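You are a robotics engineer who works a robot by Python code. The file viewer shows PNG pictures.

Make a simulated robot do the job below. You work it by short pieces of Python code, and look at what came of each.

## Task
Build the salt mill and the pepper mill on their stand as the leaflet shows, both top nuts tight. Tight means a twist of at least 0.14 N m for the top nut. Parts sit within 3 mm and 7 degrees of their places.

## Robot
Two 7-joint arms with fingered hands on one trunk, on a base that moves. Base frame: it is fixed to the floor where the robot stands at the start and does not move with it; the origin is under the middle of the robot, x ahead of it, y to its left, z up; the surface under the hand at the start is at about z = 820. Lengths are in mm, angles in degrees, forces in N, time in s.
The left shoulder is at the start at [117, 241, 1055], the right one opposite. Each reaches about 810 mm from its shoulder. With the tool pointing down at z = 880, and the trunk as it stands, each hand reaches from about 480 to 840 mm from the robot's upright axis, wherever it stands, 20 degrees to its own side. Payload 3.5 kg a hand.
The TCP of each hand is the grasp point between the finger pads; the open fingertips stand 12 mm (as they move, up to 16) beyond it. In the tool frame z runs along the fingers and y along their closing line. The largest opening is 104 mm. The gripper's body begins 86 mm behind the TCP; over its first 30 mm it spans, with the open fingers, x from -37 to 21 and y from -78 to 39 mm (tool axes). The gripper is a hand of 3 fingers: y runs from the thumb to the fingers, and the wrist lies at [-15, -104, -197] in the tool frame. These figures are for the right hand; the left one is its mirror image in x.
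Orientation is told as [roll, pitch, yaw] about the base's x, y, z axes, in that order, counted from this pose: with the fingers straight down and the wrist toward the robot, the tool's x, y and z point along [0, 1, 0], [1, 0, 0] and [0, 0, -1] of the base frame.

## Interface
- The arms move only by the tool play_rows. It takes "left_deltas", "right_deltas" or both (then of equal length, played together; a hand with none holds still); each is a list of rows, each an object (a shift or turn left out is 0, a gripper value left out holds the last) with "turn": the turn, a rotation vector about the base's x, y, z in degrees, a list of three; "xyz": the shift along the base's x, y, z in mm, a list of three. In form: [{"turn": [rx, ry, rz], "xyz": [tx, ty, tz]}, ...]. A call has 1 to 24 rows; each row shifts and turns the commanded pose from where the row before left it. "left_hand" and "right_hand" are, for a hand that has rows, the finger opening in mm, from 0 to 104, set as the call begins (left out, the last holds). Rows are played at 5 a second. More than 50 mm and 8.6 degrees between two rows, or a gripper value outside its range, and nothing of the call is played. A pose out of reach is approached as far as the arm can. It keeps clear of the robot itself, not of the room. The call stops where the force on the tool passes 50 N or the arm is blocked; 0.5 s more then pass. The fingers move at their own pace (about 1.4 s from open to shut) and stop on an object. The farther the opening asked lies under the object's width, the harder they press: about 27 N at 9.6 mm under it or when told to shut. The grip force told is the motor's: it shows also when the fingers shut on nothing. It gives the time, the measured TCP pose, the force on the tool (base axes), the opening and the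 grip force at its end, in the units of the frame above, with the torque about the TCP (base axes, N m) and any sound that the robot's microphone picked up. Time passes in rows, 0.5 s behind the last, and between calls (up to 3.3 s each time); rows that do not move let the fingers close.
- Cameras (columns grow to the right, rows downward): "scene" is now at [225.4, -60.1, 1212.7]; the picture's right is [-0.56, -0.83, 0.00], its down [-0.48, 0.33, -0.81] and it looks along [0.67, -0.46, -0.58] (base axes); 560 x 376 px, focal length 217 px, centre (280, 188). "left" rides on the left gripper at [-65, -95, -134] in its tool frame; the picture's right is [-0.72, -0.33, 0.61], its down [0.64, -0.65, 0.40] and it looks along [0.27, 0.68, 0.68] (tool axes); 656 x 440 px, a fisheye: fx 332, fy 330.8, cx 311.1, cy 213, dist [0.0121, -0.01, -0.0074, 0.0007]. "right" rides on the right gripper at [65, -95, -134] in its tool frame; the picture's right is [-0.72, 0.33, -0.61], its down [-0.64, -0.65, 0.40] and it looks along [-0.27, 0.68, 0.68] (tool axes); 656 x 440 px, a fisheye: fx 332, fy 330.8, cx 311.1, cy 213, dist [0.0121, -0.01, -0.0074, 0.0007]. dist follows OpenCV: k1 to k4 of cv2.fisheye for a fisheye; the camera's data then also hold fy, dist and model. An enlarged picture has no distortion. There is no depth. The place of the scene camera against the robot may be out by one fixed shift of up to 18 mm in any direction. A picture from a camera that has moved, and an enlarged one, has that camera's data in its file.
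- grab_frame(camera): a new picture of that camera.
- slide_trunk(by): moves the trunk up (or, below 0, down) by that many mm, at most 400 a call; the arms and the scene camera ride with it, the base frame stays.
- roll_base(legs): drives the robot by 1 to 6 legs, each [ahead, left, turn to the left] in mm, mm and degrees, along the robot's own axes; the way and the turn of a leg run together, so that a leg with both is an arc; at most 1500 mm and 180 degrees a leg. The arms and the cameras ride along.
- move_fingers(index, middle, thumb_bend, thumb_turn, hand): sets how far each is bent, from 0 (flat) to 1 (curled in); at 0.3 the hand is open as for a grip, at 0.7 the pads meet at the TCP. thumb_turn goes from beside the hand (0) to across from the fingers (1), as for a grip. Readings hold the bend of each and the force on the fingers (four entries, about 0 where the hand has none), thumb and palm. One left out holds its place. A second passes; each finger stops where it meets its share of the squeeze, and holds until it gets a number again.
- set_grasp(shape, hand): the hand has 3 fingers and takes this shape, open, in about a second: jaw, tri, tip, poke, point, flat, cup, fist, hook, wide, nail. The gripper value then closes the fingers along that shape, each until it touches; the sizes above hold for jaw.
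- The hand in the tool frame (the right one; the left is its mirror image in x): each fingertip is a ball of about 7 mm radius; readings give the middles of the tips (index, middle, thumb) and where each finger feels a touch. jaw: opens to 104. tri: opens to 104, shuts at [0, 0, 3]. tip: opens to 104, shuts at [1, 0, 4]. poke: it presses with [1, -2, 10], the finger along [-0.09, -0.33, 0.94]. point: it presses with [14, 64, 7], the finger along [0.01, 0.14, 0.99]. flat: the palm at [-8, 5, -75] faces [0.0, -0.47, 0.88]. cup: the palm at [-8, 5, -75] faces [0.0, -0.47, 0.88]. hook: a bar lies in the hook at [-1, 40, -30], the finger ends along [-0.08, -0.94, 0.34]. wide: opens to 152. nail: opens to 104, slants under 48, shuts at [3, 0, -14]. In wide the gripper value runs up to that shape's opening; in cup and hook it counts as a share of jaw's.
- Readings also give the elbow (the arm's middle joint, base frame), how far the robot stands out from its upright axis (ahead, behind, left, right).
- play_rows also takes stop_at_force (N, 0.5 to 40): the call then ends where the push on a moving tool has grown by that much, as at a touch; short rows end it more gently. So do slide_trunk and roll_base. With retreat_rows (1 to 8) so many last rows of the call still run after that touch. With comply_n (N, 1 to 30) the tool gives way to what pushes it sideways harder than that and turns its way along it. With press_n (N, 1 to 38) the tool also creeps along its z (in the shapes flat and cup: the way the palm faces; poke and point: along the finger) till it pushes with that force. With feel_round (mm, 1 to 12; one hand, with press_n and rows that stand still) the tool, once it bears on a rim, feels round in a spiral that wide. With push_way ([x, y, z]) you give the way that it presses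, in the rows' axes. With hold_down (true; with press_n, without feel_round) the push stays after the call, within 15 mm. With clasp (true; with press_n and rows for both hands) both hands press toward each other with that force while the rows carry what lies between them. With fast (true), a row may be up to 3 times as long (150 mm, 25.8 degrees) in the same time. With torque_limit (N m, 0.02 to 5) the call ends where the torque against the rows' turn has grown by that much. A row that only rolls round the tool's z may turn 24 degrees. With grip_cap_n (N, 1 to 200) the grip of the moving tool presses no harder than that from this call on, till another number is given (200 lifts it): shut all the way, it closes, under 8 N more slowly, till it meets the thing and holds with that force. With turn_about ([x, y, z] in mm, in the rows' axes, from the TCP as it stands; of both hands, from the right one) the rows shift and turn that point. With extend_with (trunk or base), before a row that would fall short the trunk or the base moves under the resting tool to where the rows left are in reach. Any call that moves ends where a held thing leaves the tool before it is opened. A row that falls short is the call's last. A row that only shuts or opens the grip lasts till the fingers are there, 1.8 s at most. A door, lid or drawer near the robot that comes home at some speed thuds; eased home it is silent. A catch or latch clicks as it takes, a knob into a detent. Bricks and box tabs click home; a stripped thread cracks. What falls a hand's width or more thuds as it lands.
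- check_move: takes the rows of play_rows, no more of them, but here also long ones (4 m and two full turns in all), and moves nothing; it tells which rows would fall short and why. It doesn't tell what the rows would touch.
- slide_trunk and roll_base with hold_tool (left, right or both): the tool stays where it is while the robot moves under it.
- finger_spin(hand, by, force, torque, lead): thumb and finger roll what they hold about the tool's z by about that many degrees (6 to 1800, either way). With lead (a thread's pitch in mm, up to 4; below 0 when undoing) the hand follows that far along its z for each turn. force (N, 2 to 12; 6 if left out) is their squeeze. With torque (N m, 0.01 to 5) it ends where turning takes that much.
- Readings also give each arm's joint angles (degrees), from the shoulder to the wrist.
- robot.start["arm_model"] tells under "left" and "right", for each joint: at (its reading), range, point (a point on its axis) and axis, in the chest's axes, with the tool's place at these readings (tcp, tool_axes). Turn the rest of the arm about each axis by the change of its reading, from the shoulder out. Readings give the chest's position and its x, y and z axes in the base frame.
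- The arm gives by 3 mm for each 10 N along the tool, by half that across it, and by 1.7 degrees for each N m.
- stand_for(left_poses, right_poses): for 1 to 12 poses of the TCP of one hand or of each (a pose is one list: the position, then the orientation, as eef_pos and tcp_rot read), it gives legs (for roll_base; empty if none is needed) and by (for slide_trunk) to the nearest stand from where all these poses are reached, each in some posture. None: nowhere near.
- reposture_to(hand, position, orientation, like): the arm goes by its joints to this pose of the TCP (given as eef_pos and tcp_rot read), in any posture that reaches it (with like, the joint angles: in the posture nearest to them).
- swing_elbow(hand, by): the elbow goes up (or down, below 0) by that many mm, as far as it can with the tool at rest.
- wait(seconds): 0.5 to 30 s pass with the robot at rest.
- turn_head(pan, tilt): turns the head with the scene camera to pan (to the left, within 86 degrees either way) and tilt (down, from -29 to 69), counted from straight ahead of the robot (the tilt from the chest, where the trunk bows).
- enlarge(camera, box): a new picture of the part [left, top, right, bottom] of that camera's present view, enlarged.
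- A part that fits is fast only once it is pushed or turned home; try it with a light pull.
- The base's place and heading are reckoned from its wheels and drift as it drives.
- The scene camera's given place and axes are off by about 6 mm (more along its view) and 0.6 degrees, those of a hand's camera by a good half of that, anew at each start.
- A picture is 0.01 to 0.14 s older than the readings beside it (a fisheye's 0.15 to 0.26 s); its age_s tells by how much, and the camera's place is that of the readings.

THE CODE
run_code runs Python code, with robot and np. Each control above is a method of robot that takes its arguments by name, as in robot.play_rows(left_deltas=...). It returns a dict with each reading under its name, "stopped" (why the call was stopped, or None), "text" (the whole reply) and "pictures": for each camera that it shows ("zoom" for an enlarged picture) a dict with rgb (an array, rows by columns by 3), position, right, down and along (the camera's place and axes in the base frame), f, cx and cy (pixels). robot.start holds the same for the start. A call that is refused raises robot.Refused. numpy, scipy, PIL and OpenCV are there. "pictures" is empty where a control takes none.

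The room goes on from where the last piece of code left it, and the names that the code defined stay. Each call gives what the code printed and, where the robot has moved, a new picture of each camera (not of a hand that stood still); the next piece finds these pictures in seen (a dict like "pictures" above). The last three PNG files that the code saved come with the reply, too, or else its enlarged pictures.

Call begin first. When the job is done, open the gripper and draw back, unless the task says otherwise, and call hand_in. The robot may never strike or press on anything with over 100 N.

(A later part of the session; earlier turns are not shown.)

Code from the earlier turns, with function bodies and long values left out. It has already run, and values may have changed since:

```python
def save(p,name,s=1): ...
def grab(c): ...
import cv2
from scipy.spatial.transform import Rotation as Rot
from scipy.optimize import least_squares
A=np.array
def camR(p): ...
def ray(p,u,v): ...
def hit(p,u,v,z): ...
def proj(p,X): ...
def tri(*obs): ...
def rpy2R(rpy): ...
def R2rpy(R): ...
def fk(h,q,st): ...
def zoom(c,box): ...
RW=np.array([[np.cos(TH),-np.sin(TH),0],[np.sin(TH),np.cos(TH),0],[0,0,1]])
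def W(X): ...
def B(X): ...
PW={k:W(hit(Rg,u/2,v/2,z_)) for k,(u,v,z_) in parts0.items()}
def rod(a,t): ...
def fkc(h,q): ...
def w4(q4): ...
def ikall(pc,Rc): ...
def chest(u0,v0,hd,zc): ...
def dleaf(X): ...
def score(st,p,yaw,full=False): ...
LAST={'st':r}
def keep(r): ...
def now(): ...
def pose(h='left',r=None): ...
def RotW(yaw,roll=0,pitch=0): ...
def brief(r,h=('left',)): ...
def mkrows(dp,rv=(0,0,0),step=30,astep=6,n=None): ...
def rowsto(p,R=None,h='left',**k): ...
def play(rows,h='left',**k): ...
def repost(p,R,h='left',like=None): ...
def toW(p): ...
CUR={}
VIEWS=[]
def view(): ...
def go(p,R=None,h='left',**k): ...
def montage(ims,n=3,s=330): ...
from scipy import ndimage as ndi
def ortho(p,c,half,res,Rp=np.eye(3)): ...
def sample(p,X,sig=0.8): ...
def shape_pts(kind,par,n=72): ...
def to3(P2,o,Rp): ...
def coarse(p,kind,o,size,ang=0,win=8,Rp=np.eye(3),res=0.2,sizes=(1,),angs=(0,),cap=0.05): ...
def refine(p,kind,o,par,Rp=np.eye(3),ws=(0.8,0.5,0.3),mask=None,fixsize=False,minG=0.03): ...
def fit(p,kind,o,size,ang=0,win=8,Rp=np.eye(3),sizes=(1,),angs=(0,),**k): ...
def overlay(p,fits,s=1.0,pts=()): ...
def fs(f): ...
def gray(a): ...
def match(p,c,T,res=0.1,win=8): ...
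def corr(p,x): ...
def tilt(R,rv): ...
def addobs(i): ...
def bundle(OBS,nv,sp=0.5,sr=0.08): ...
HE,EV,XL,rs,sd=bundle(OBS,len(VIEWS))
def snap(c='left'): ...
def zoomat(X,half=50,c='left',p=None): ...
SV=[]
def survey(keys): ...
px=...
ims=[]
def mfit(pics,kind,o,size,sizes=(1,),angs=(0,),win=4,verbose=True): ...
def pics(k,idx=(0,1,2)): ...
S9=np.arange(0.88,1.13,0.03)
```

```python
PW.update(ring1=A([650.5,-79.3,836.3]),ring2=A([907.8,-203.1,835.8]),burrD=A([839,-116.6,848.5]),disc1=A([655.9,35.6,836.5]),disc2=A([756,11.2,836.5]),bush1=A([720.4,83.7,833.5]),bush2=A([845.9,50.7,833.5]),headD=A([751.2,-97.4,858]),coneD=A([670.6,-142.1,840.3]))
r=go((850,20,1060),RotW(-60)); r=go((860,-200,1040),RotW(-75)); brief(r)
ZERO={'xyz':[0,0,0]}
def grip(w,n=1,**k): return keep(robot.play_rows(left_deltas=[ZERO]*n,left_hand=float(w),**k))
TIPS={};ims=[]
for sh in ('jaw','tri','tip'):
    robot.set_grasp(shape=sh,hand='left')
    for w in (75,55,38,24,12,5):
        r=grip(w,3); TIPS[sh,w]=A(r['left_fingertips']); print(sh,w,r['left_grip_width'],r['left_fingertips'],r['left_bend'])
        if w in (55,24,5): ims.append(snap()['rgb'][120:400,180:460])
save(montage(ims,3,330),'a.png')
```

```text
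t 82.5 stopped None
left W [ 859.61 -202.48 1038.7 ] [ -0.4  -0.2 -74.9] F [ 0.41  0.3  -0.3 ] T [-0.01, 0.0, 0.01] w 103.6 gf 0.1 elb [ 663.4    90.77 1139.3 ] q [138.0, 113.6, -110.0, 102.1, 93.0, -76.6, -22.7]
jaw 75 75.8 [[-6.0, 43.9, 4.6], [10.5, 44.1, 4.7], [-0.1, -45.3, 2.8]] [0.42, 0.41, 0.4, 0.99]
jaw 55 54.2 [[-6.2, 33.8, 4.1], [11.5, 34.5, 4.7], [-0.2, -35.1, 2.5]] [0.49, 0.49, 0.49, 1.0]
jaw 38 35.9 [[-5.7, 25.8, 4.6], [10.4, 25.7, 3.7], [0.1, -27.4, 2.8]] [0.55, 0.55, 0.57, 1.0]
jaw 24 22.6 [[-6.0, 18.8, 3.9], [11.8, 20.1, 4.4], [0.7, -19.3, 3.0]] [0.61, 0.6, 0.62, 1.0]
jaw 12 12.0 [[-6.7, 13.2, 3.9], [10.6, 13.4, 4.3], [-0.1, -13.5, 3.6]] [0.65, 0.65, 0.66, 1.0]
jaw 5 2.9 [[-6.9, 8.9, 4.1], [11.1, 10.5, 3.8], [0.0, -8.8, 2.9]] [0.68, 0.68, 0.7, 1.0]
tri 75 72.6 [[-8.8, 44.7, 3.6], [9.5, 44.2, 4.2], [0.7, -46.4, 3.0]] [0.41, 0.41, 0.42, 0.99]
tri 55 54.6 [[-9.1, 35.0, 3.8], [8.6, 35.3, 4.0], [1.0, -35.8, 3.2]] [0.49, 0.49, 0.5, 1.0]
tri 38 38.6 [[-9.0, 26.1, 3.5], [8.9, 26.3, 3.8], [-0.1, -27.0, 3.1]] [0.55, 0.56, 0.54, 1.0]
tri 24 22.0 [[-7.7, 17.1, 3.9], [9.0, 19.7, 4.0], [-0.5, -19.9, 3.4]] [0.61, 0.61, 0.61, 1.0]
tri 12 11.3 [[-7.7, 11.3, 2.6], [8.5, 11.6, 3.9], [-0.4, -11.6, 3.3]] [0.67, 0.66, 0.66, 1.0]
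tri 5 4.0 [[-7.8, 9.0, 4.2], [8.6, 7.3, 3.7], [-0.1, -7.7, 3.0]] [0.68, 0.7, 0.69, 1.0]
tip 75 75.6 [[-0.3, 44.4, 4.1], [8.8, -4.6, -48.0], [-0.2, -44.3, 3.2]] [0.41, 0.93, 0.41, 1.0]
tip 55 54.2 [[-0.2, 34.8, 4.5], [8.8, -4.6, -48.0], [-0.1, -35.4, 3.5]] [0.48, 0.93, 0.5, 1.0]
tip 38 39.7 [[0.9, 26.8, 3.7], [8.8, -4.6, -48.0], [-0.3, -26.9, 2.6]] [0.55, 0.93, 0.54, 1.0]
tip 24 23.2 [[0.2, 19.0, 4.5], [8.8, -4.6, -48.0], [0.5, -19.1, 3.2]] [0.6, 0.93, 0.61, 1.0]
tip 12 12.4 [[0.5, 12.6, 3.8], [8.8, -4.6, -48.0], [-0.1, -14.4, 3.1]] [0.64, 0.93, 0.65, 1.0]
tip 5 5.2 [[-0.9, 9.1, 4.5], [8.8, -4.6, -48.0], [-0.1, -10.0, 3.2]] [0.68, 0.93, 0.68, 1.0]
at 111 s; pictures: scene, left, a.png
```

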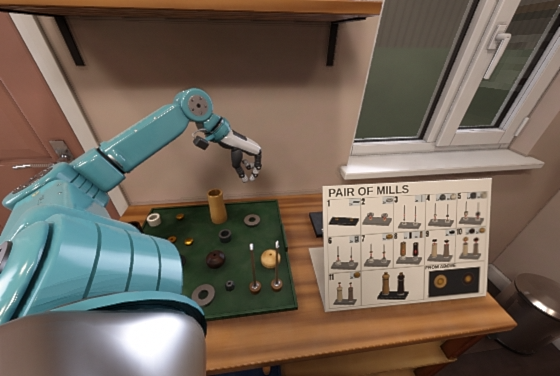

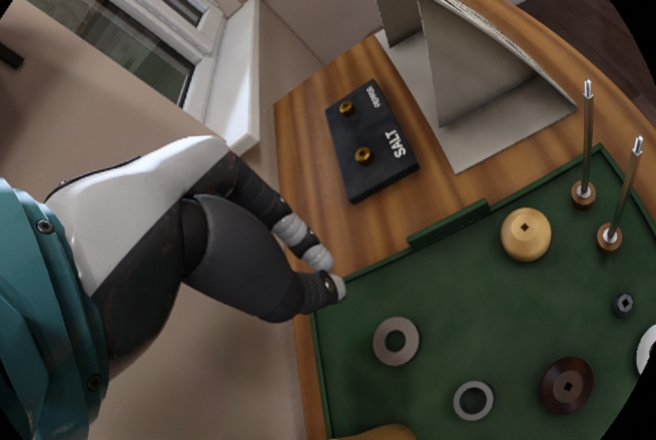

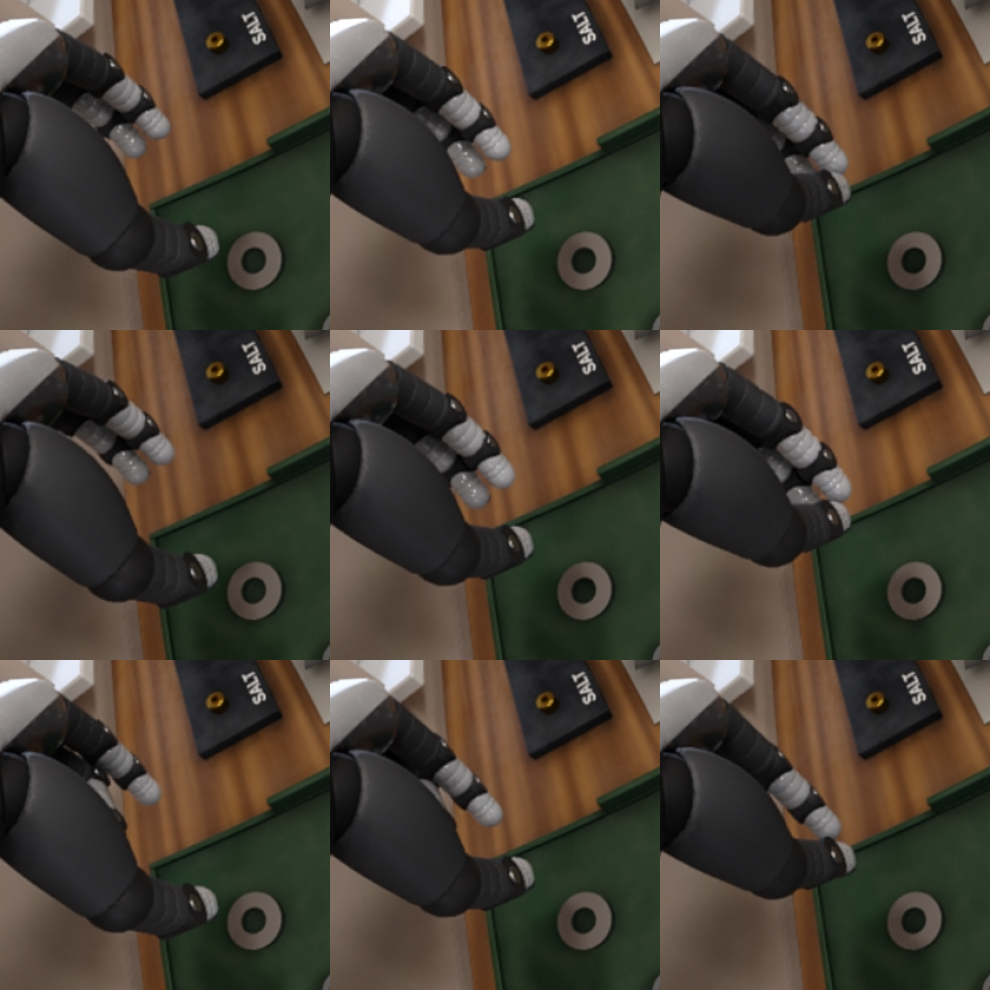

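```python
OPEN={'w':104}
def grip(w,n=1,**k):
    OPEN['w']=w; return keep(robot.play_rows(left_deltas=[ZERO]*n,left_hand=float(w),**k))
def handsph(w):
    S=[];y=w/2+7
    def cap(a,b,r0,r1,n=6):
        for t in np.linspace(0,1,n): S.append(list(A(a)*(1-t)+A(b)*t)+[r0*(1-t)+r1*t])
    for x in (-9,9):
        cap((x,y,3),(x*1.2,max(y+8,42),-45),7.5,11); cap((x*1.2,max(y+8,42),-45),(x*1.3,25,-85),11,15,4)
    cap((0,-y,3),(0,-max(y,30)-3,-35),7.5,13); cap((0,-max(y,30)-3,-35),(0,-35,-90),16,26,4)
    cap((5,10,-100),(8,-45,-115),28,34,4); cap((15,-55,-130),(15,-104,-197),48,52,4)
    cap((-68,-100,-142),(-10,-85,-165),28,22,4); S.append([-55,-115,-175,22])
    return A(S)
OBST={'bodyL':(936,-83,27,941),'bodyD':(801,118,27,941),'sh1':(660,-206,6,1003),'sh2':(660,-262,6,1003),'headL':(737,-251,27,860),'headD':(751,-97,27,860),'burrD':(839,-117,20,849),'burrW':(934,134,20,849)}
LB=A([587,-376,820.]);LT=A([741,-378,1090.]);LL=np.linalg.norm(LT-LB);LD=(LT-LB)/LL
def dleaf(X):
    s=np.clip((X-LB)@LD,0,LL); P_=LB+s[...,None]*LD; P_[...,1]=np.clip(X[...,1],-800,-374); d=np.linalg.norm(X-P_,axis=-1)
    ub=785-(X[...,2]-820)*0.22   # struts
    d2=np.sqrt(np.maximum(X[...,0]-ub,0)**2+np.maximum(X[...,1]+440,0)**2+np.maximum(X[...,2]-1060,0)**2+np.maximum(587+(X[...,2]-820)*0.57-X[...,0],0)**2)
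    return np.minimum(d,d2)
def clear(X,rad,skip=()):
    out={'leaf':(dleaf(X)-rad).min(),'wall':(1070-X[:,0]-rad).min(),'shelf':(np.hypot(np.maximum(850-X[:,0],0),np.maximum(1405-X[:,2],0))-rad).min(),
         'sill':(np.sqrt(np.maximum(1015-X[:,0],0)**2+np.maximum(X[:,1]+520,0)**2+np.maximum(X[:,2]-950,0)**2)-rad).min()}
    for k,(u,v,r_,top) in OBST.items():
        if k in skip: continue
        out[k]=(np.hypot(np.maximum(np.hypot(X[:,0]-u,X[:,1]-v)-r_,0),np.maximum(X[:,2]-top,0))-rad).min()
    k=min(out,key=out.get); return out[k],k
HELD={'sph':np.zeros((0,4))}
def handclear(p,R,w=None,skip=()):
    S=np.vstack([handsph(OPEN['w'] if w is None else w),HELD['sph']]); return clear(A(p)+S[:,:3]@R.T,S[:,3],skip)
def pathclear(p,R,skip=()):
    p0,R0_=pose(); R=R0_ if R is None else R; rv=Rot.from_matrix(R@R0_.T).as_rotvec(); n=int(max(2,np.linalg.norm(A(p)-p0)/10,np.linalg.norm(rv)*20))
    return min(handclear(p0+(A(p)-p0)*t,Rot.from_rotvec(rv*t).as_matrix()@R0_,skip=skip) for t in np.linspace(0,1,n+1)[1:])
def armclear(r=None):
    r=r or LAST['st']; _,_,pts=fk('left',r['left_joint angles'],r); pts=pts@RW; t=np.linspace(0,1,10)[:,None]
    X=np.vstack([pts[1]+(pts[3]-pts[1])*t,pts[3]+(pts[5]-pts[3])*t]); return clear(X,np.r_[np.full(10,62),np.linspace(58,45,10)])
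def go(p,R=None,skip=(),margin=8,**k):
    kk={a:k.pop(a) for a in ('step','astep','n') if a in k}
    c=pathclear(p,R,skip)
    if c[0]<margin: raise RuntimeError('clearance %.1f %s'%c)
    rows=rowsto(p,R,**kk)
    cm=robot.check_move(left_deltas=rows if len(rows)<=24 else rowsto(p,R,n=24))
    if 'every row' not in cm['text']: raise RuntimeError(cm['text'])
    r=play(rows,**k); a=armclear(r)
    if a[0]<40: print('arm clearance %.0f %s'%a)
    return r
robot.set_grasp(shape='tri',hand='left'); grip(75,3)
for yw in (-30,-45,-60,-75): print(yw,handclear(PW['ring2']+A([0,0,-2]),RotW(yw)))
r=go((908,-203,1000),RotW(-45)); r=go((908,-203,890),RotW(-45)); brief(r)
now();p=snap();q=zoomat(PW['ring2'],70)
f=fit(q,'c',PW['ring2'],12.6,win=4); f2=fit(q,'c',PW['ring2'],27.3,win=4); print(fs(f),fs(f2)); save(overlay(q,[f,f2]),'a.png')
```

```text
-30 (np.float64(33.18112381179098), 'bodyL')
-45 (np.float64(19.390835733902634), 'bodyL')
-60 (np.float64(7.636156166619315), 'bodyL')
-75 (np.float64(-0.20688033643710213), 'bodyL')
t 115.6 stopped None
left W [ 906.77 -202.34  890.3 ] [  0.1  -0.2 -44.9] F [ 0.24  0.44 -1.1 ] T [-0.01, -0.02, 0.0] w 75.6 gf 0.1 elb [ 662.47   89.67 1149.3 ] q [128.7, 111.0, -133.1, 98.7, 68.1, -42.7, 14.3]
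[ 909.38 -201.2   835.8 ] size 12.85 ang 0.0 inl 1.00 [ 909.39 -201.19  835.8 ] size 27.69 ang 0.0 inl 0.86
at 116 s; pictures: scene, left, a.png
```

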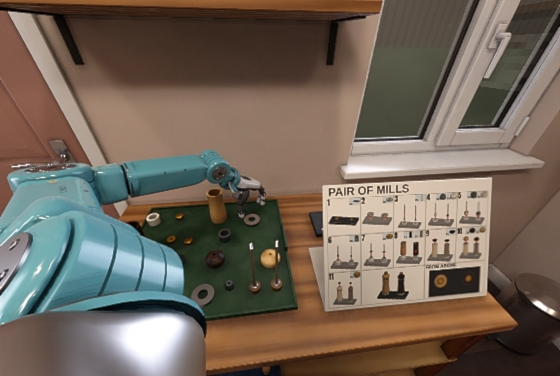

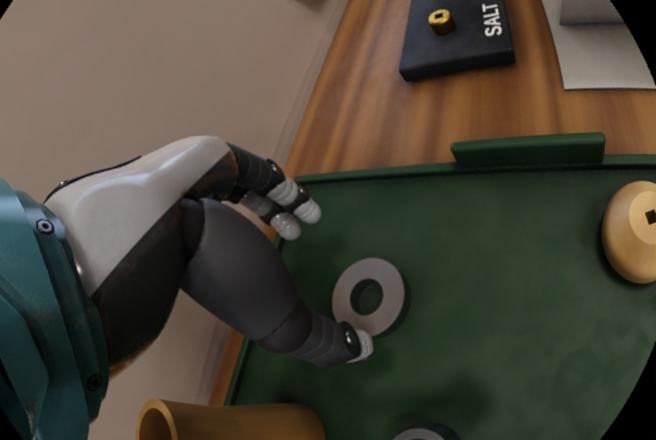

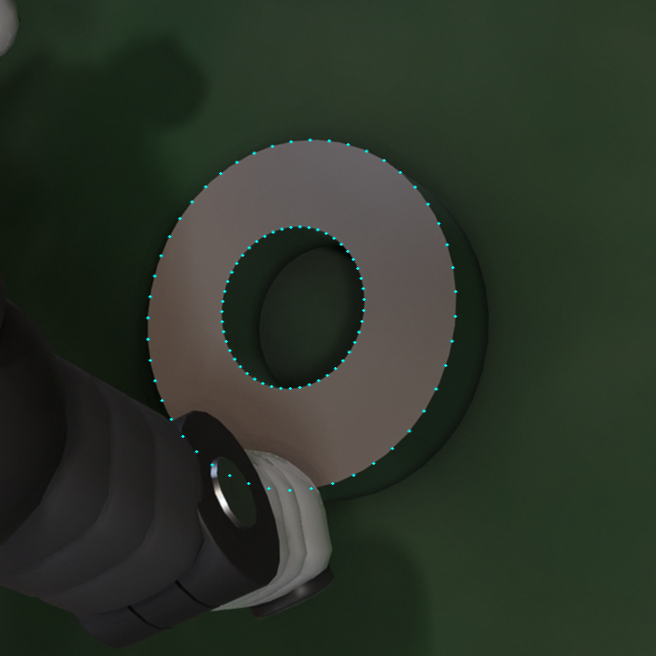

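```python
r=go((906.5,-200.7,850),RotW(-45)); brief(r)
r=play(mkrows((0,0,-20),n=20),stop_at_force=3); brief(r); print(r['left_fingertips'],r['left_finger forces'])
r=now(); brief(r)
p=snap();q=zoomat(A([906.5,-200.7,841]),90)
f=fit(q,'c',(906.5,-200.7,841),12.5,win=4); f2=fit(q,'c',(906.5,-200.7,841),27,win=4); print(fs(f),fs(f2)); save(overlay(q,[f,f2]),'a.png')
```

```text
t 117.0 stopped None
left W [ 907.45 -200.26  849.8 ] [  0.1   0.1 -44.9] F [-0.41 -0.3   0.3 ] T [0.02, -0.02, 0.02] w 75.6 gf 0.1 elb [ 679.48   75.43 1163.7 ] q [119.7, 105.3, -136.7, 95.1, 68.0, -30.2, 20.1]
!! stopped in row 12 (left hand): the force on the tool changed by as much as was asked; the commanded pose now lies on the row's line, as far along as the tool got []
t 120.0 stopped stopped in row 12 (left hand): the force on the tool changed by as much as was asked; the commanded pose now lies on the row's line, as far along as the tool got
left W [ 906.4 -201.3  839. ] [  0.3   0.  -44.9] F [1.76 0.49 2.7 ] T [-0.07, -0.04, 0.03] w 75.6 gf 0.1 elb [ 689.8    59.94 1194.  ] q [101.8, 99.7, -128.3, 93.6, 66.2, -21.5, 28.5]
  > stopped in row 12 (left hand): the force on the tool changed by as much as was asked; the commanded pose now lies on the row's line, as far along as the tool got
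[[-8.3, 45.7, 3.5], [8.9, 45.1, 4.4], [-0.4, -44.8, 3.1]] [0.0, 1.9, 0.1, 0.1, 0.1, 0.0]
t 120.5 stopped None
left W [ 906.4 -201.3  839. ] [  0.3   0.  -44.9] F [1.72 0.58 1.5 ] T [-0.04, -0.1, 0.03] w 75.6 gf 0.0 elb [ 689.8    59.94 1194.  ] q [101.8, 99.8, -128.3, 93.6, 66.1, -21.5, 28.6]
[ 908.55 -196.44  841.  ] size 12.56 ang 0.0 inl 0.18 [ 908.34 -205.12  841.  ] size 27.66 ang 0.0 inl 0.14
at 120 s; pictures: scene, left, a.png
```

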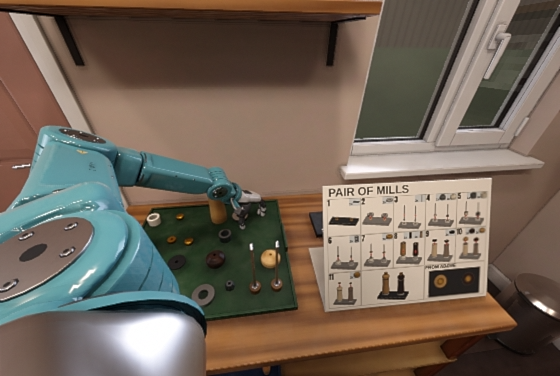

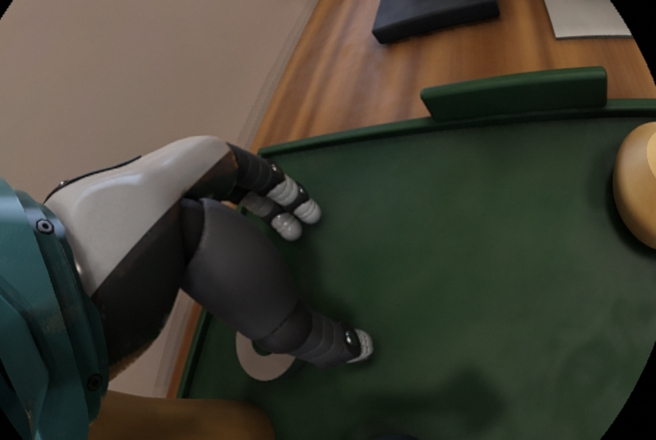

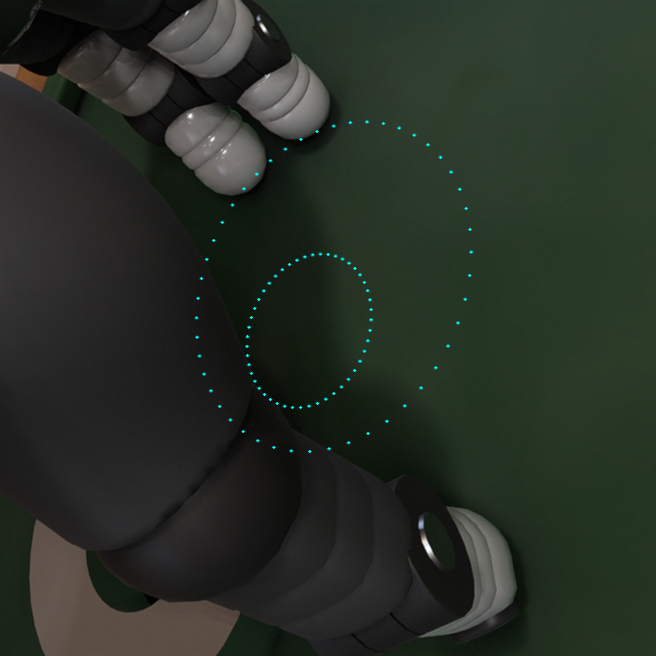

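```python
X=hit(p,265,355,839); print(X)
r=play(mkrows((0,0,15),n=3)+mkrows((0,0,75),n=5)); brief(r)
now();p=snap();q=zoomat(X,90)
f=fit(q,'c',X,12.6,win=10); f2=fit(q,'c',X,27.3,win=10); print(fs(f),fs(f2)); save(overlay(q,[f,f2],pts=[PW['bodyL']]),'a.png')
s=snap('scene'); save(zoomat(A([900,-150,850]),45,'scene'),'b.png',1.5)
```

```text
[ 929.89 -147.32  839.  ]
t 122.5 stopped None
left W [ 907.38 -199.63  930.  ] [  0.2   0.1 -44.9] F [-0.56 -0.7   0.9 ] T [-0.03, 0.04, 0.01] w 74.9 gf 0.1 elb [ 670.05   90.45 1202.3 ] q [100.3, 107.2, -108.7, 101.1, 75.0, -39.3, 17.5]
[ 934.36 -157.68  839.  ] size 13.47 ang 0.0 inl 0.40 [ 934.01 -156.74  839.  ] size 27.08 ang 0.0 inl 0.72
at 123 s; pictures: scene, left, a.png, b.png
```

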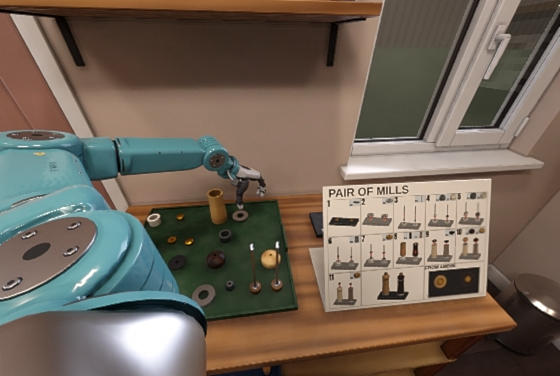

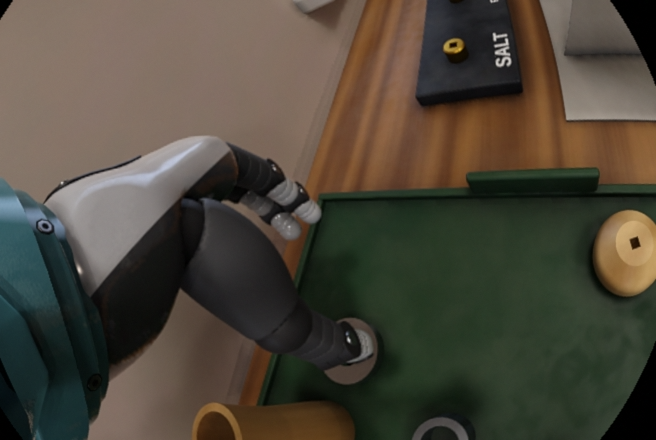

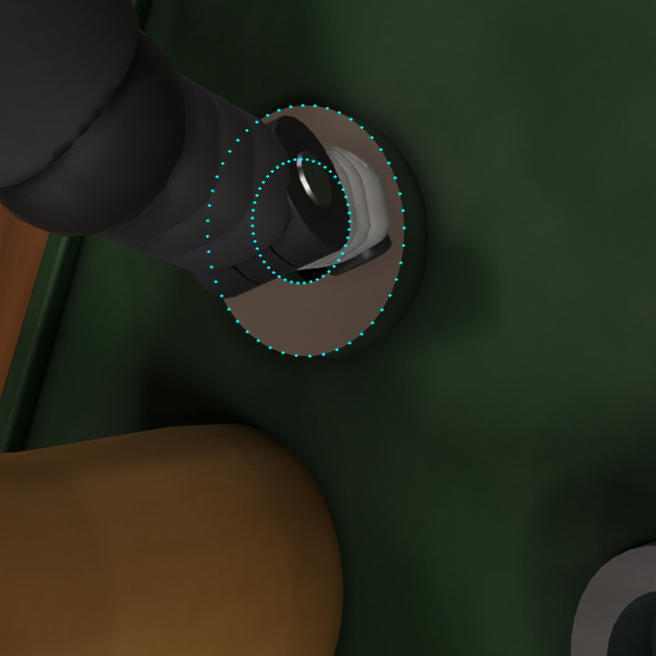

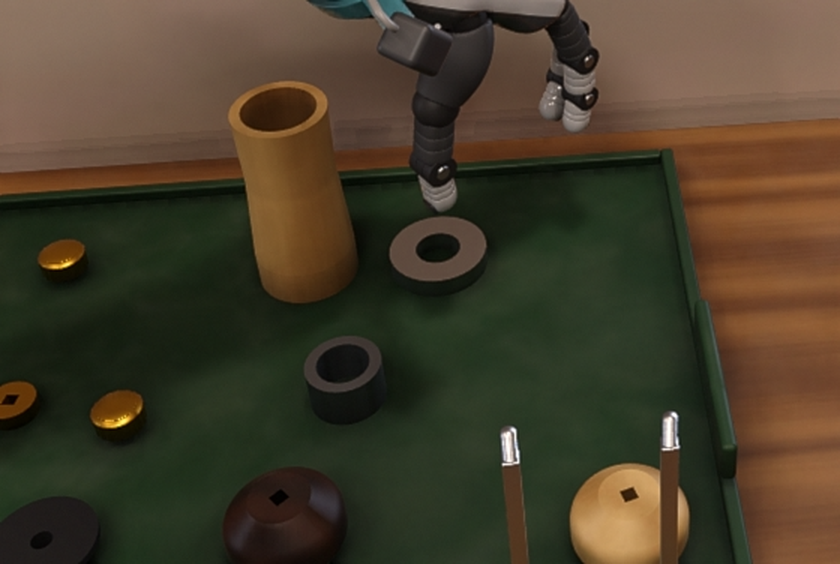

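```python
FLOOR=827.6
for k in PW:
    if k not in('headL',): PW[k][2]+=3.4
PW['ring2']=A([933.8,-156.6,839.6]); PW['ring1']=A([650.5,-78,839.6])
for k in OBST: OBST[k]=OBST[k][:3]+(OBST[k][3]+4,)
for yw in (-15,0,15,30,45): print(yw,handclear(PW['ring2']+A([0,0,0.5]),RotW(yw)))
r=go((900,-215,930),RotW(20),step=15,astep=4); brief(r)
r=go((934,-157,890),RotW(20),step=10); brief(r)
def locate(X,r_,half=70,win=5,kind='c',ang=0,angs=(0,),show='a.png',fresh=True,**k):
    if fresh: snap()
    q=zoomat(X,half); f=fit(q,kind,X,r_,ang,win=win,angs=angs,**k)
    if show: save(overlay(q,[f]),show)
    return f,q
f,q=locate(PW['ring2'],27); print(fs(f))
```

```text
-15 (np.float64(0.30041664930134715), 'bodyL')
0 (np.float64(11.415843416308824), 'bodyL')
15 (np.float64(11.468716251300293), 'bodyL')
30 (np.float64(9.391771097308222), 'bodyL')
45 (np.float64(1.3698214974629668), 'bodyL')
t 126.9 stopped None
left W [ 899.02 -216.    929.9 ] [ 0.   0.  20.1] F [ 0.89 -0.25  0.2 ] T [0.02, -0.02, 0.0] w 74.9 gf 0.1 elb [ 715.99   21.51 1199.7 ] q [99.2, 91.6, -108.1, 107.8, 48.2, -83.1, 106.0]
t 129.0 stopped None
left W [ 934.67 -155.46  887.8 ] [ 0.  0. 20.] F [-0.91 -0.65 -0.1 ] T [0.03, 0.02, 0.01] w 74.9 gf 0.0 elb [ 702.09   41.39 1200.9 ] q [94.1, 96.3, -111.1, 100.2, 45.9, -69.1, 102.0]
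[ 936.47 -155.45  839.6 ] size 27.09 ang 0.0 inl 0.89
at 129 s; pictures: scene, left, a.png
```

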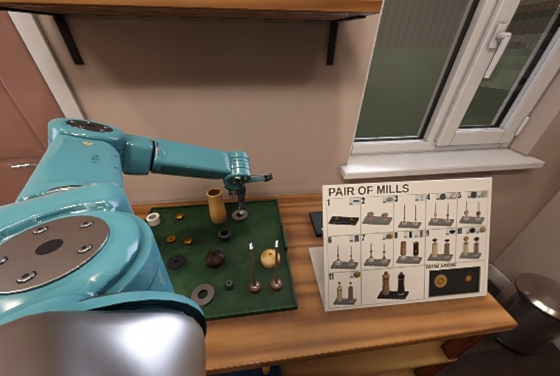

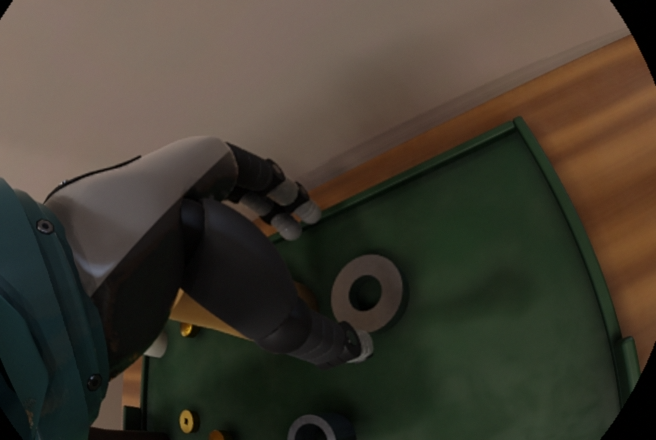

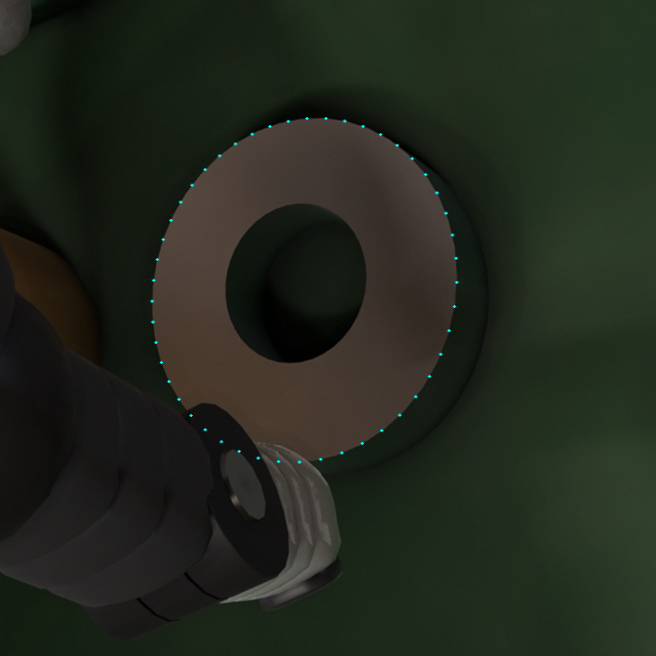

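```python
PW['ring2']=A([936,-155.7,839.6])
r=play(mkrows((1.4,0,-28),step=5),stop_at_force=3); brief(r)
f,q=locate(PW['ring2'],27,80); print(fs(f))
if f['inl']>0.6 and np.linalg.norm(f['c']-PW['ring2'])<3:
    r=play(mkrows((0,0,841-pose()[0][2]),step=3),stop_at_force=3); brief(r)
    f,q=locate(PW['ring2'],27,90); print(fs(f))
```

```text
t 130.8 stopped None
left W [ 935.46 -155.97  862.1 ] [ 0.   0.  20.1] F [ 0.41  0.3  -0.2 ] T [-0.02, 0.01, 0.0] w 74.9 gf 0.1 elb [ 709.67   32.24 1202.2 ] q [91.1, 93.6, -113.7, 97.4, 44.7, -64.8, 106.2]
[ 935.07 -158.38  839.6 ] size 26.97 ang 0.0 inl 0.82
t 132.7 stopped None
left W [ 938.08 -155.19  840.4 ] [ 0.  0. 20.] F [0.1  0.27 0.7 ] T [0.0, 0.01, -0.02] w 74.9 gf 0.1 elb [ 715.27   22.82 1197.2 ] q [88.6, 91.2, -115.6, 94.9, 43.7, -61.3, 109.5]
[ 933.67 -156.78  839.6 ] size 26.82 ang 0.0 inl 0.69
at 133 s; pictures: scene, left, a.png
```

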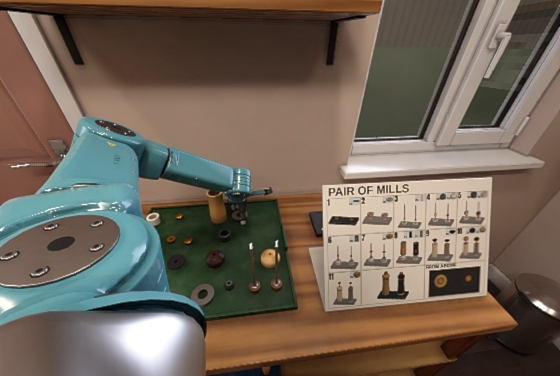

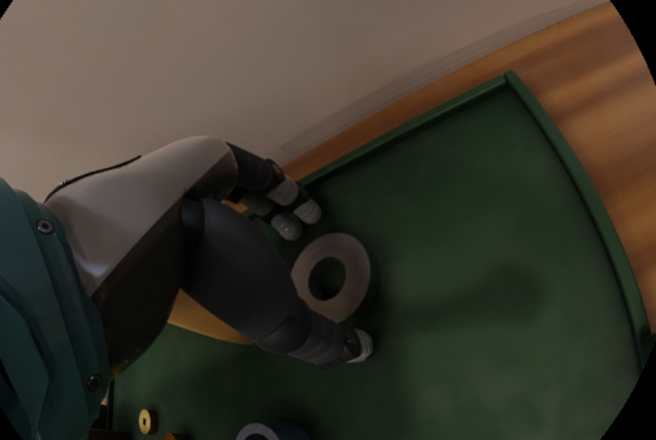

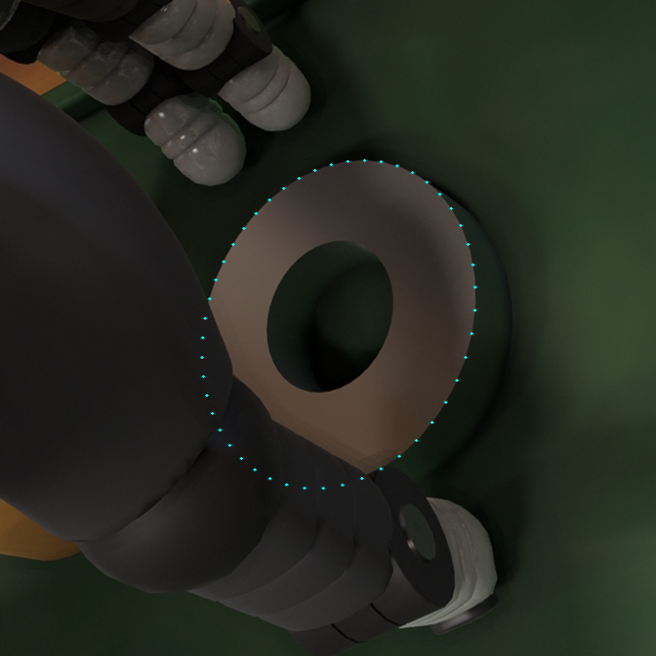

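```python
cp=np.mean([v['R'].T@(v['full']['position']-v['p']) for v in VIEWS],0); cR=Rot.from_matrix([v['R'].T@camR(v['full']) for v in VIEWS]).mean().as_matrix()
print(cp,np.std([v['R'].T@(v['full']['position']-v['p']) for v in VIEWS],0)); print(cR.T*1000)
cp=A([-65.,-95,-134])
CP=cp+cR@HE[:3]; CR=cR@Rot.from_rotvec(np.radians(HE[3:])).as_matrix(); print(CP)
def place(q,pt,Rt):
    o={k:v for k,v in q.items()}; o['position']=pt+Rt@CP; o['right'],o['down'],o['along']=(Rt@CR).T; return o
def rel(q,Rt=None):
    """picture in a frame with W axes and origin at the TCP"""
    Rt=camR(q)@CR.T if Rt is None else Rt
    return place(q,np.zeros(3),Rt)
def tcp_of(q):
    Rt=camR(q)@CR.T; return A(q['position'])-Rt@CP,Rt
def bysize(p,f,size):
    o=A(p['position']); return o+(f['c']-o)*size/f['size']
qr=rel(q); f=fit(qr,'c',(-2,-1,-1),12.5,win=5); print(fs(f),bysize(qr,f,12.5))
f=fit(qr,'c',(-2,-1,-1),27,win=5); print(fs(f),bysize(qr,f,27), tcp_of(q)[0])
```

```text
[ -64.46  -95.07 -133.9 ] [0.92 0.86 0.78]
[[-719.32 -326.16  613.35]
 [ 640.79 -652.49  404.53]
 [ 268.26  684.01  678.35]]
[ -64.74  -99.15 -138.33]
[-3.44 -2.93 -1.  ] size 12.37 ang 0.0 inl 0.94 [-2.74 -1.97 -2.46]
[-3.44 -2.94 -1.  ] size 26.68 ang 0.0 inl 0.70 [-2.64 -1.84 -2.67] [ 936.77 -154.32  841.33]
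at 133 s; pictures: none, as the robot has not moved
```

```python
r=play(mkrows((-2.7,-1.9,-1),n=2))
r=grip(0,1,grip_cap_n=15); brief(r); print(r['left_fingertips'],r['left_finger forces'])
def relloc(X,r_,half=70,win=5,kind='c',ang=0,angs=(0,),show='a.png',fresh=True,q=None,**k):
    if q is None:
        if fresh: snap()
        q=rel(zoomat(tcp_of(CUR['left'])[0]+A(X,float),half))
    f=fit(q,kind,X,r_,ang,win=win,angs=angs,**k)
    if show: save(overlay(q,[f]),show)
    if f: f['X']=bysize(q,f,r_)
    return f,q
f,q=relloc((0,0,-1.5),12.5,80); print(fs(f),f['X'])
r=play(mkrows((0,0,24),step=6)); brief(r)
f,q=relloc((0,0,-1.5),12.5,80); print(fs(f),f['X'])
```

```text
t 135.5 stopped None
left W [ 935.35 -156.91  841.2 ] [-0.1  0.  20. ] F [0.09 0.04 0.  ] T [0.0, -0.01, 0.01] w 45.6 gf 14.9 elb [ 716.62   21.36 1195.1 ] q [88.4, 91.0, -115.6, 95.3, 43.5, -61.7, 110.1]
[[-8.7, 29.3, 4.1], [8.4, 28.9, 4.4], [0.3, -32.8, 3.2]] [7.5, 6.8, 0.0, 0.0, 14.3, 0.0]
[ 0.21  0.3  -1.5 ] size 12.65 ang 0.0 inl 0.93 [-0.64 -0.82  0.17]
t 136.7 stopped None
left W [ 934.16 -157.68  863.8 ] [ 0.   0.  20.1] F [ 0.19  0.53 -0.5 ] T [0.0, 0.01, -0.01] w 45.4 gf 15.0 elb [ 709.83   34.96 1196.6 ] q [90.0, 93.5, -112.5, 97.9, 44.6, -65.3, 106.5]
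[-0.29  0.3  -1.5 ] size 12.76 ang 0.0 inl 0.89 [-1.72 -1.61  1.31]
at 137 s; pictures: scene, left, a.png
```

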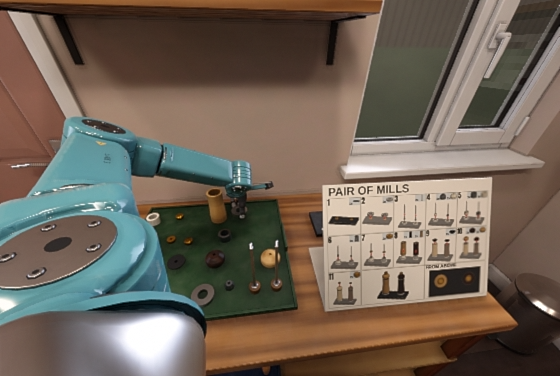

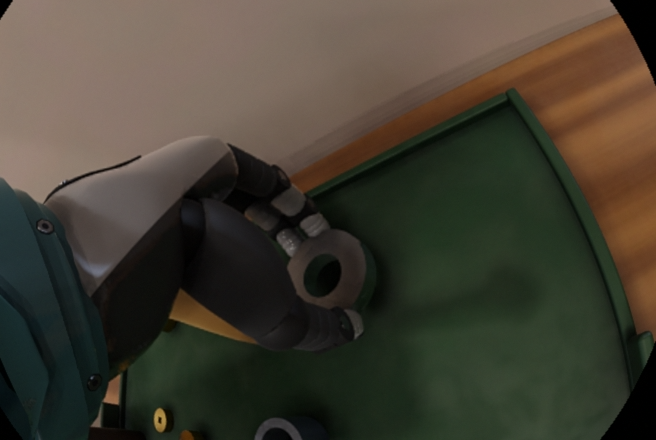

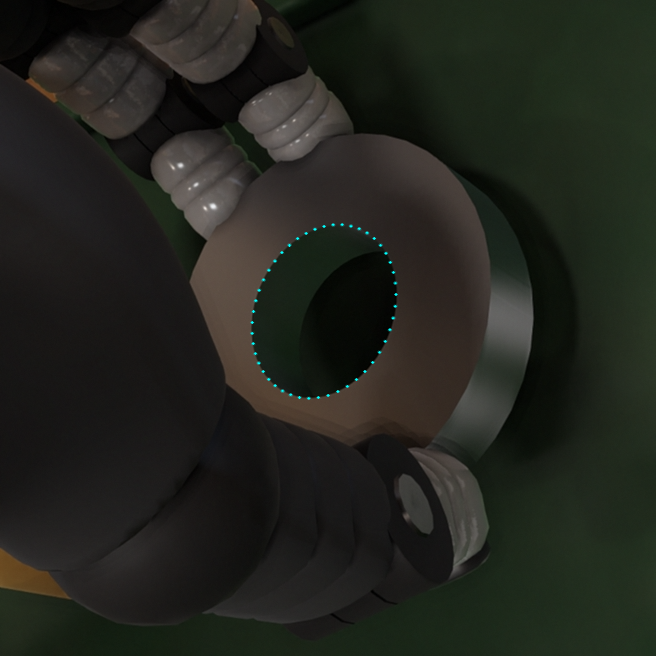

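```python
def model_pts(M,t,R,cam):
    """M: list of features; returns local pts, local tangents"""
    c=R.T@(cam-t); az=np.arctan2(c[1],c[0]); Ps=[];Ts=[]
    for m in M:
        if m[0]=='c':
            _,r_,z_,vis=m[:4]; span=m[4] if len(m)>4 else (180 if vis=='all' else 75)
            a=az+(np.pi if vis=='far' else 0)+np.radians(np.linspace(-span,span,max(8,int(span/180*90)),endpoint=vis!='all'))
            Ps.append(np.c_[r_*np.cos(a),r_*np.sin(a),np.full(len(a),z_)]);Ts.append(np.c_[-np.sin(a),np.cos(a),0*a])
        elif m[0]=='s':
            P2,N=shape_pts('s',A([0,0,m[1],0.]),64); Ps.append(np.c_[P2,np.full(len(P2),m[2])]);Ts.append(np.c_[-N[:,1],N[:,0],0*N[:,0]])
        elif m[0]=='sil':
            _,r0_,z0,r1,z1=m
            for sg in (1,-1):
                s=np.linspace(0.08,0.92,20); rr=r0_+(r1-r0_)*s; zz_=z0+(z1-z0)*s; D=np.hypot(c[0],c[1]); k=(r1-r0_)/(z1-z0)
                a=az+sg*np.arccos(np.clip((rr+k*(c[2]-zz_))/D,-1,1))
                Ps.append(np.c_[rr*np.cos(a),rr*np.sin(a),zz_]);Ts.append(np.c_[k*np.cos(a),k*np.sin(a),1+0*a])
        elif m[0]=='l':
            a,b=A(m[1],float),A(m[2],float); s=np.linspace(0,1,m[3] if len(m)>3 else 30)[:,None]; Ps.append(a+(b-a)*s);Ts.append(np.tile((b-a)/np.linalg.norm(b-a),(len(s),1)))
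    return np.vstack(Ps),np.vstack(Ts)
def simg(p,sig=1.0):
    key='_s%g'%sig
    if key not in p: p[key]=cv2.GaussianBlur(np.sqrt(p['rgb'].astype(np.float32)/255),(0,0),sig)
    return p[key]
def edges(p,X,T,w,minG=0.006):
    uv=proj(p,X); tv=proj(p,X+0.05*T)-uv; tv/=np.linalg.norm(tv,axis=1)[:,None]; n=np.c_[-tv[:,1],tv[:,0]]
    d=np.arange(-w-1,w+1.01,0.25); I=simg(p); acc=0
    for o in (-1.5,0,1.5):
        S=uv[:,None]+d[None,:,None]*n[:,None]+o*tv[:,None]-0.5
        acc=acc+np.stack([ndi.map_coordinates(I[...,i],[S[...,1],S[...,0]],order=1,mode='nearest') for i in range(3)],-1)/3
    G=np.linalg.norm(ndi.gaussian_filter1d(acc,2.0,axis=1,order=1,mode='nearest'),axis=-1)*4
    pk=np.zeros_like(G,bool); pk[:,1:-1]=(G[:,1:-1]>G[:,:-2])&(G[:,1:-1]>=G[:,2:])
    sc=np.where(pk,np.minimum(G,0.04)**0.5*np.exp(-0.5*(d/(w*0.9))**2)+G*0.1,0); i=sc.argmax(1); g=G[np.arange(len(i)),i]
    H,Wd=I.shape[:2]; ok=(sc.max(1)>0)&(g>minG)&(uv[:,0]>3)&(uv[:,0]<Wd-3)&(uv[:,1]>3)&(uv[:,1]<H-3)
    return uv+d[i][:,None]*n,n,ok
def track(ps,M,t,R=np.eye(3),sig=(50,50,50,20,20,20),ws=(10,6,4,3,2.5),mask=None):
    if isinstance(ps,dict): ps=[ps]
    t0=A(t,float);R0_=R.copy();x=np.zeros(6);sig=A(sig,float)
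    def PR(x): return t0+x[:3],Rot.from_rotvec(np.radians(x[3:])).as_matrix()@R0_
    for w in ws:
        t,R=PR(x);D=[];tot=0
        for p in ps:
            L,T=model_pts(M,t,R,A(p['position'])); e,n,ok=edges(p,t+L@R.T,T@R.T,w); tot+=len(L)
            if mask is not None: ok&=mask(p,e)
            D.append((p,L[ok],e[ok],n[ok]))
        def res(x):
            t,R=PR(x); return np.r_[np.concatenate([((np.atleast_2d(proj(p,t+L@R.T))-e)*n).sum(1) for p,L,e,n in D if len(L)])/0.5,x/sig]
        s=least_squares(res,x,loss='cauchy',f_scale=max(1,w/3)); x=s.x
    t,R=PR(x); rr=s.fun[:-6]*0.5; sd=np.sqrt(np.diag(np.linalg.inv(s.jac.T@s.jac)))
    return dict(t=t,R=R,inl=(abs(rr)<0.8).sum()/tot,rms=float(np.sqrt(np.mean(rr[abs(rr)<0.8]**2))),sd=sd,M=M)
def yawof(R): return np.degrees(np.arctan2(R[1,0]-R[0,1],R[0,0]+R[1,1]))
def ts(f): return 't %s axis-lean(u,v) %s yaw %.1f inl %.2f rms %.2f sd %s'%(f['t'],np.degrees(f['R'][:2,2]),yawof(f['R']),f['inl'],f['rms'],f['sd'])
def over(p,fl,s=1.0,pts=()):
    im=cv2.resize(p['rgb'],None,fx=s,fy=s,interpolation=cv2.INTER_CUBIC).copy()
    for f in fl:
        L,_=model_pts(f['M'],f['t'],f['R'],A(p['position']))
        for u,v in proj(p,f['t']+L@f['R'].T)[::2]:
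            if abs(u)<5000 and abs(v)<5000: cv2.circle(im,(int(round((u*s-0.5)*16)),int(round((v*s-0.5)*16))),14,(0,255,255),-1,cv2.LINE_AA,4)
    for X in pts:
        u,v=proj(p,X); cv2.drawMarker(im,(int(u*s),int(v*s)),(255,0,0),cv2.MARKER_CROSS,10,1)
    return im
MRING=[('c',12.5,0,'all'),('c',27,0,'all'),('c',27,-12,'near'),('c',12.5,-12,'far',50)]
g=track(q,MRING,f['X'],sig=(50,50,50,20,20,0.01),ws=(14,10,6,4,3,2.5)); print(ts(g)); save(over(q,[g],1.3),'a.png')
```

```text
t [-1.23 -0.95  0.33] axis-lean(u,v) [ 0.1  -0.98] yaw 0.0 inl 0.74 rms 0.25 sd [0.04 0.04 0.07 0.07 0.08 0.01]
at 137 s; pictures: a.png
```

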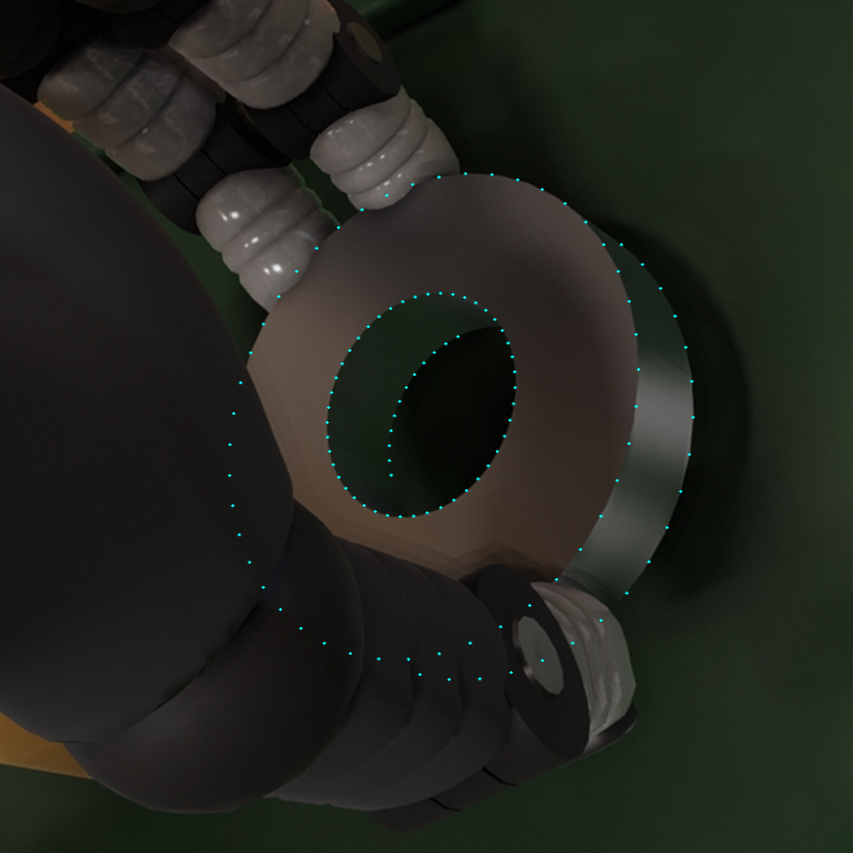

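```python
OPEN['w']=50
def trunk(zc):
    d=zc-LAST['st']['chest position'][2]
    if abs(d)>8: return keep(robot.slide_trunk(by=float(d),hold_tool='left'))
    return LAST['st']
r=go((934,-162,960),step=15); r=go((890,-260,1000),RotW(-25)); r=go((885,-330,980),RotW(-75)); brief(r)
r=trunk(1090); brief(r); print(armclear(),W(r['chest position']))
for p_ in [(882,-420,950),(880,-500,930),(880,-560,910)]:
    r=go(p_,RotW(-78),step=15); brief(r); a=armclear(); print(a,handclear(*pose()))
    if a[0]<30: break
```

```text
t 142.8 stopped None
left W [ 884.92 -327.5   980.5 ] [  0.3   0.1 -75. ] F [ 0.3  -0.63  0.7 ] T [0.01, 0.01, -0.02] w 44.9 gf 14.7 elb [ 721.62   11.33 1208.4 ] q [91.6, 89.3, -91.1, 90.6, 99.4, -47.6, -16.2]
t 145.4 stopped None
left W [ 884.83 -327.54  980.4 ] [ -0.2   0.  -74.8] F [-0.48  0.55 -0.5 ] T [0.0, -0.01, -0.01] w 44.9 gf 14.9 elb [ 727.29   -2.24 1095.5 ] q [107.2, 94.9, -76.3, 96.2, 99.2, -71.0, -11.7]
(np.float64(105.6668995564415), 'sh1') [ 239.39 -239.36 1093.4 ]
t 147.3 stopped None
left W [ 881.94 -421.91  950.3 ] [  0.2   0.2 -77.8] F [-0.18 -0.08 -1.1 ] T [-0.05, 0.02, 0.02] w 44.4 gf 14.9 elb [ 750.46  -72.98 1091.6 ] q [102.7, 80.6, -77.5, 88.9, 94.8, -65.0, -8.7]
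(np.float64(71.55163562258588), 'sh1') (np.float64(35.457674820677674), 'leaf')
arm clearance 38 sh1
t 148.9 stopped None
left W [ 881.3  -499.33  930.2 ] [ -0.2  -0.3 -78.4] F [ 0.19  0.31 -0.6 ] T [-0.02, 0.03, 0.03] w 45.1 gf 15.3 elb [ 763.54 -139.37 1088.7 ] q [104.7, 67.6, -83.1, 78.2, 93.2, -60.6, -7.1]
(np.float64(37.86118405540017), 'sh1') (np.float64(28.868363856760865), 'leaf')
arm clearance 16 sh1
t 150.4 stopped None
left W [ 879.84 -559.15  908.4 ] [  0.1  -0.2 -78. ] F [0.01 0.22 0.  ] T [-0.03, 0.02, -0.01] w 45.1 gf 15.5 elb [ 757.02 -199.46 1084.4 ] q [102.2, 56.3, -82.9, 66.6, 91.1, -58.0, -7.3]
(np.float64(16.3792422150712), 'sh1') (np.float64(29.776193302962497), 'leaf')
at 150 s; pictures: scene, right, left
```

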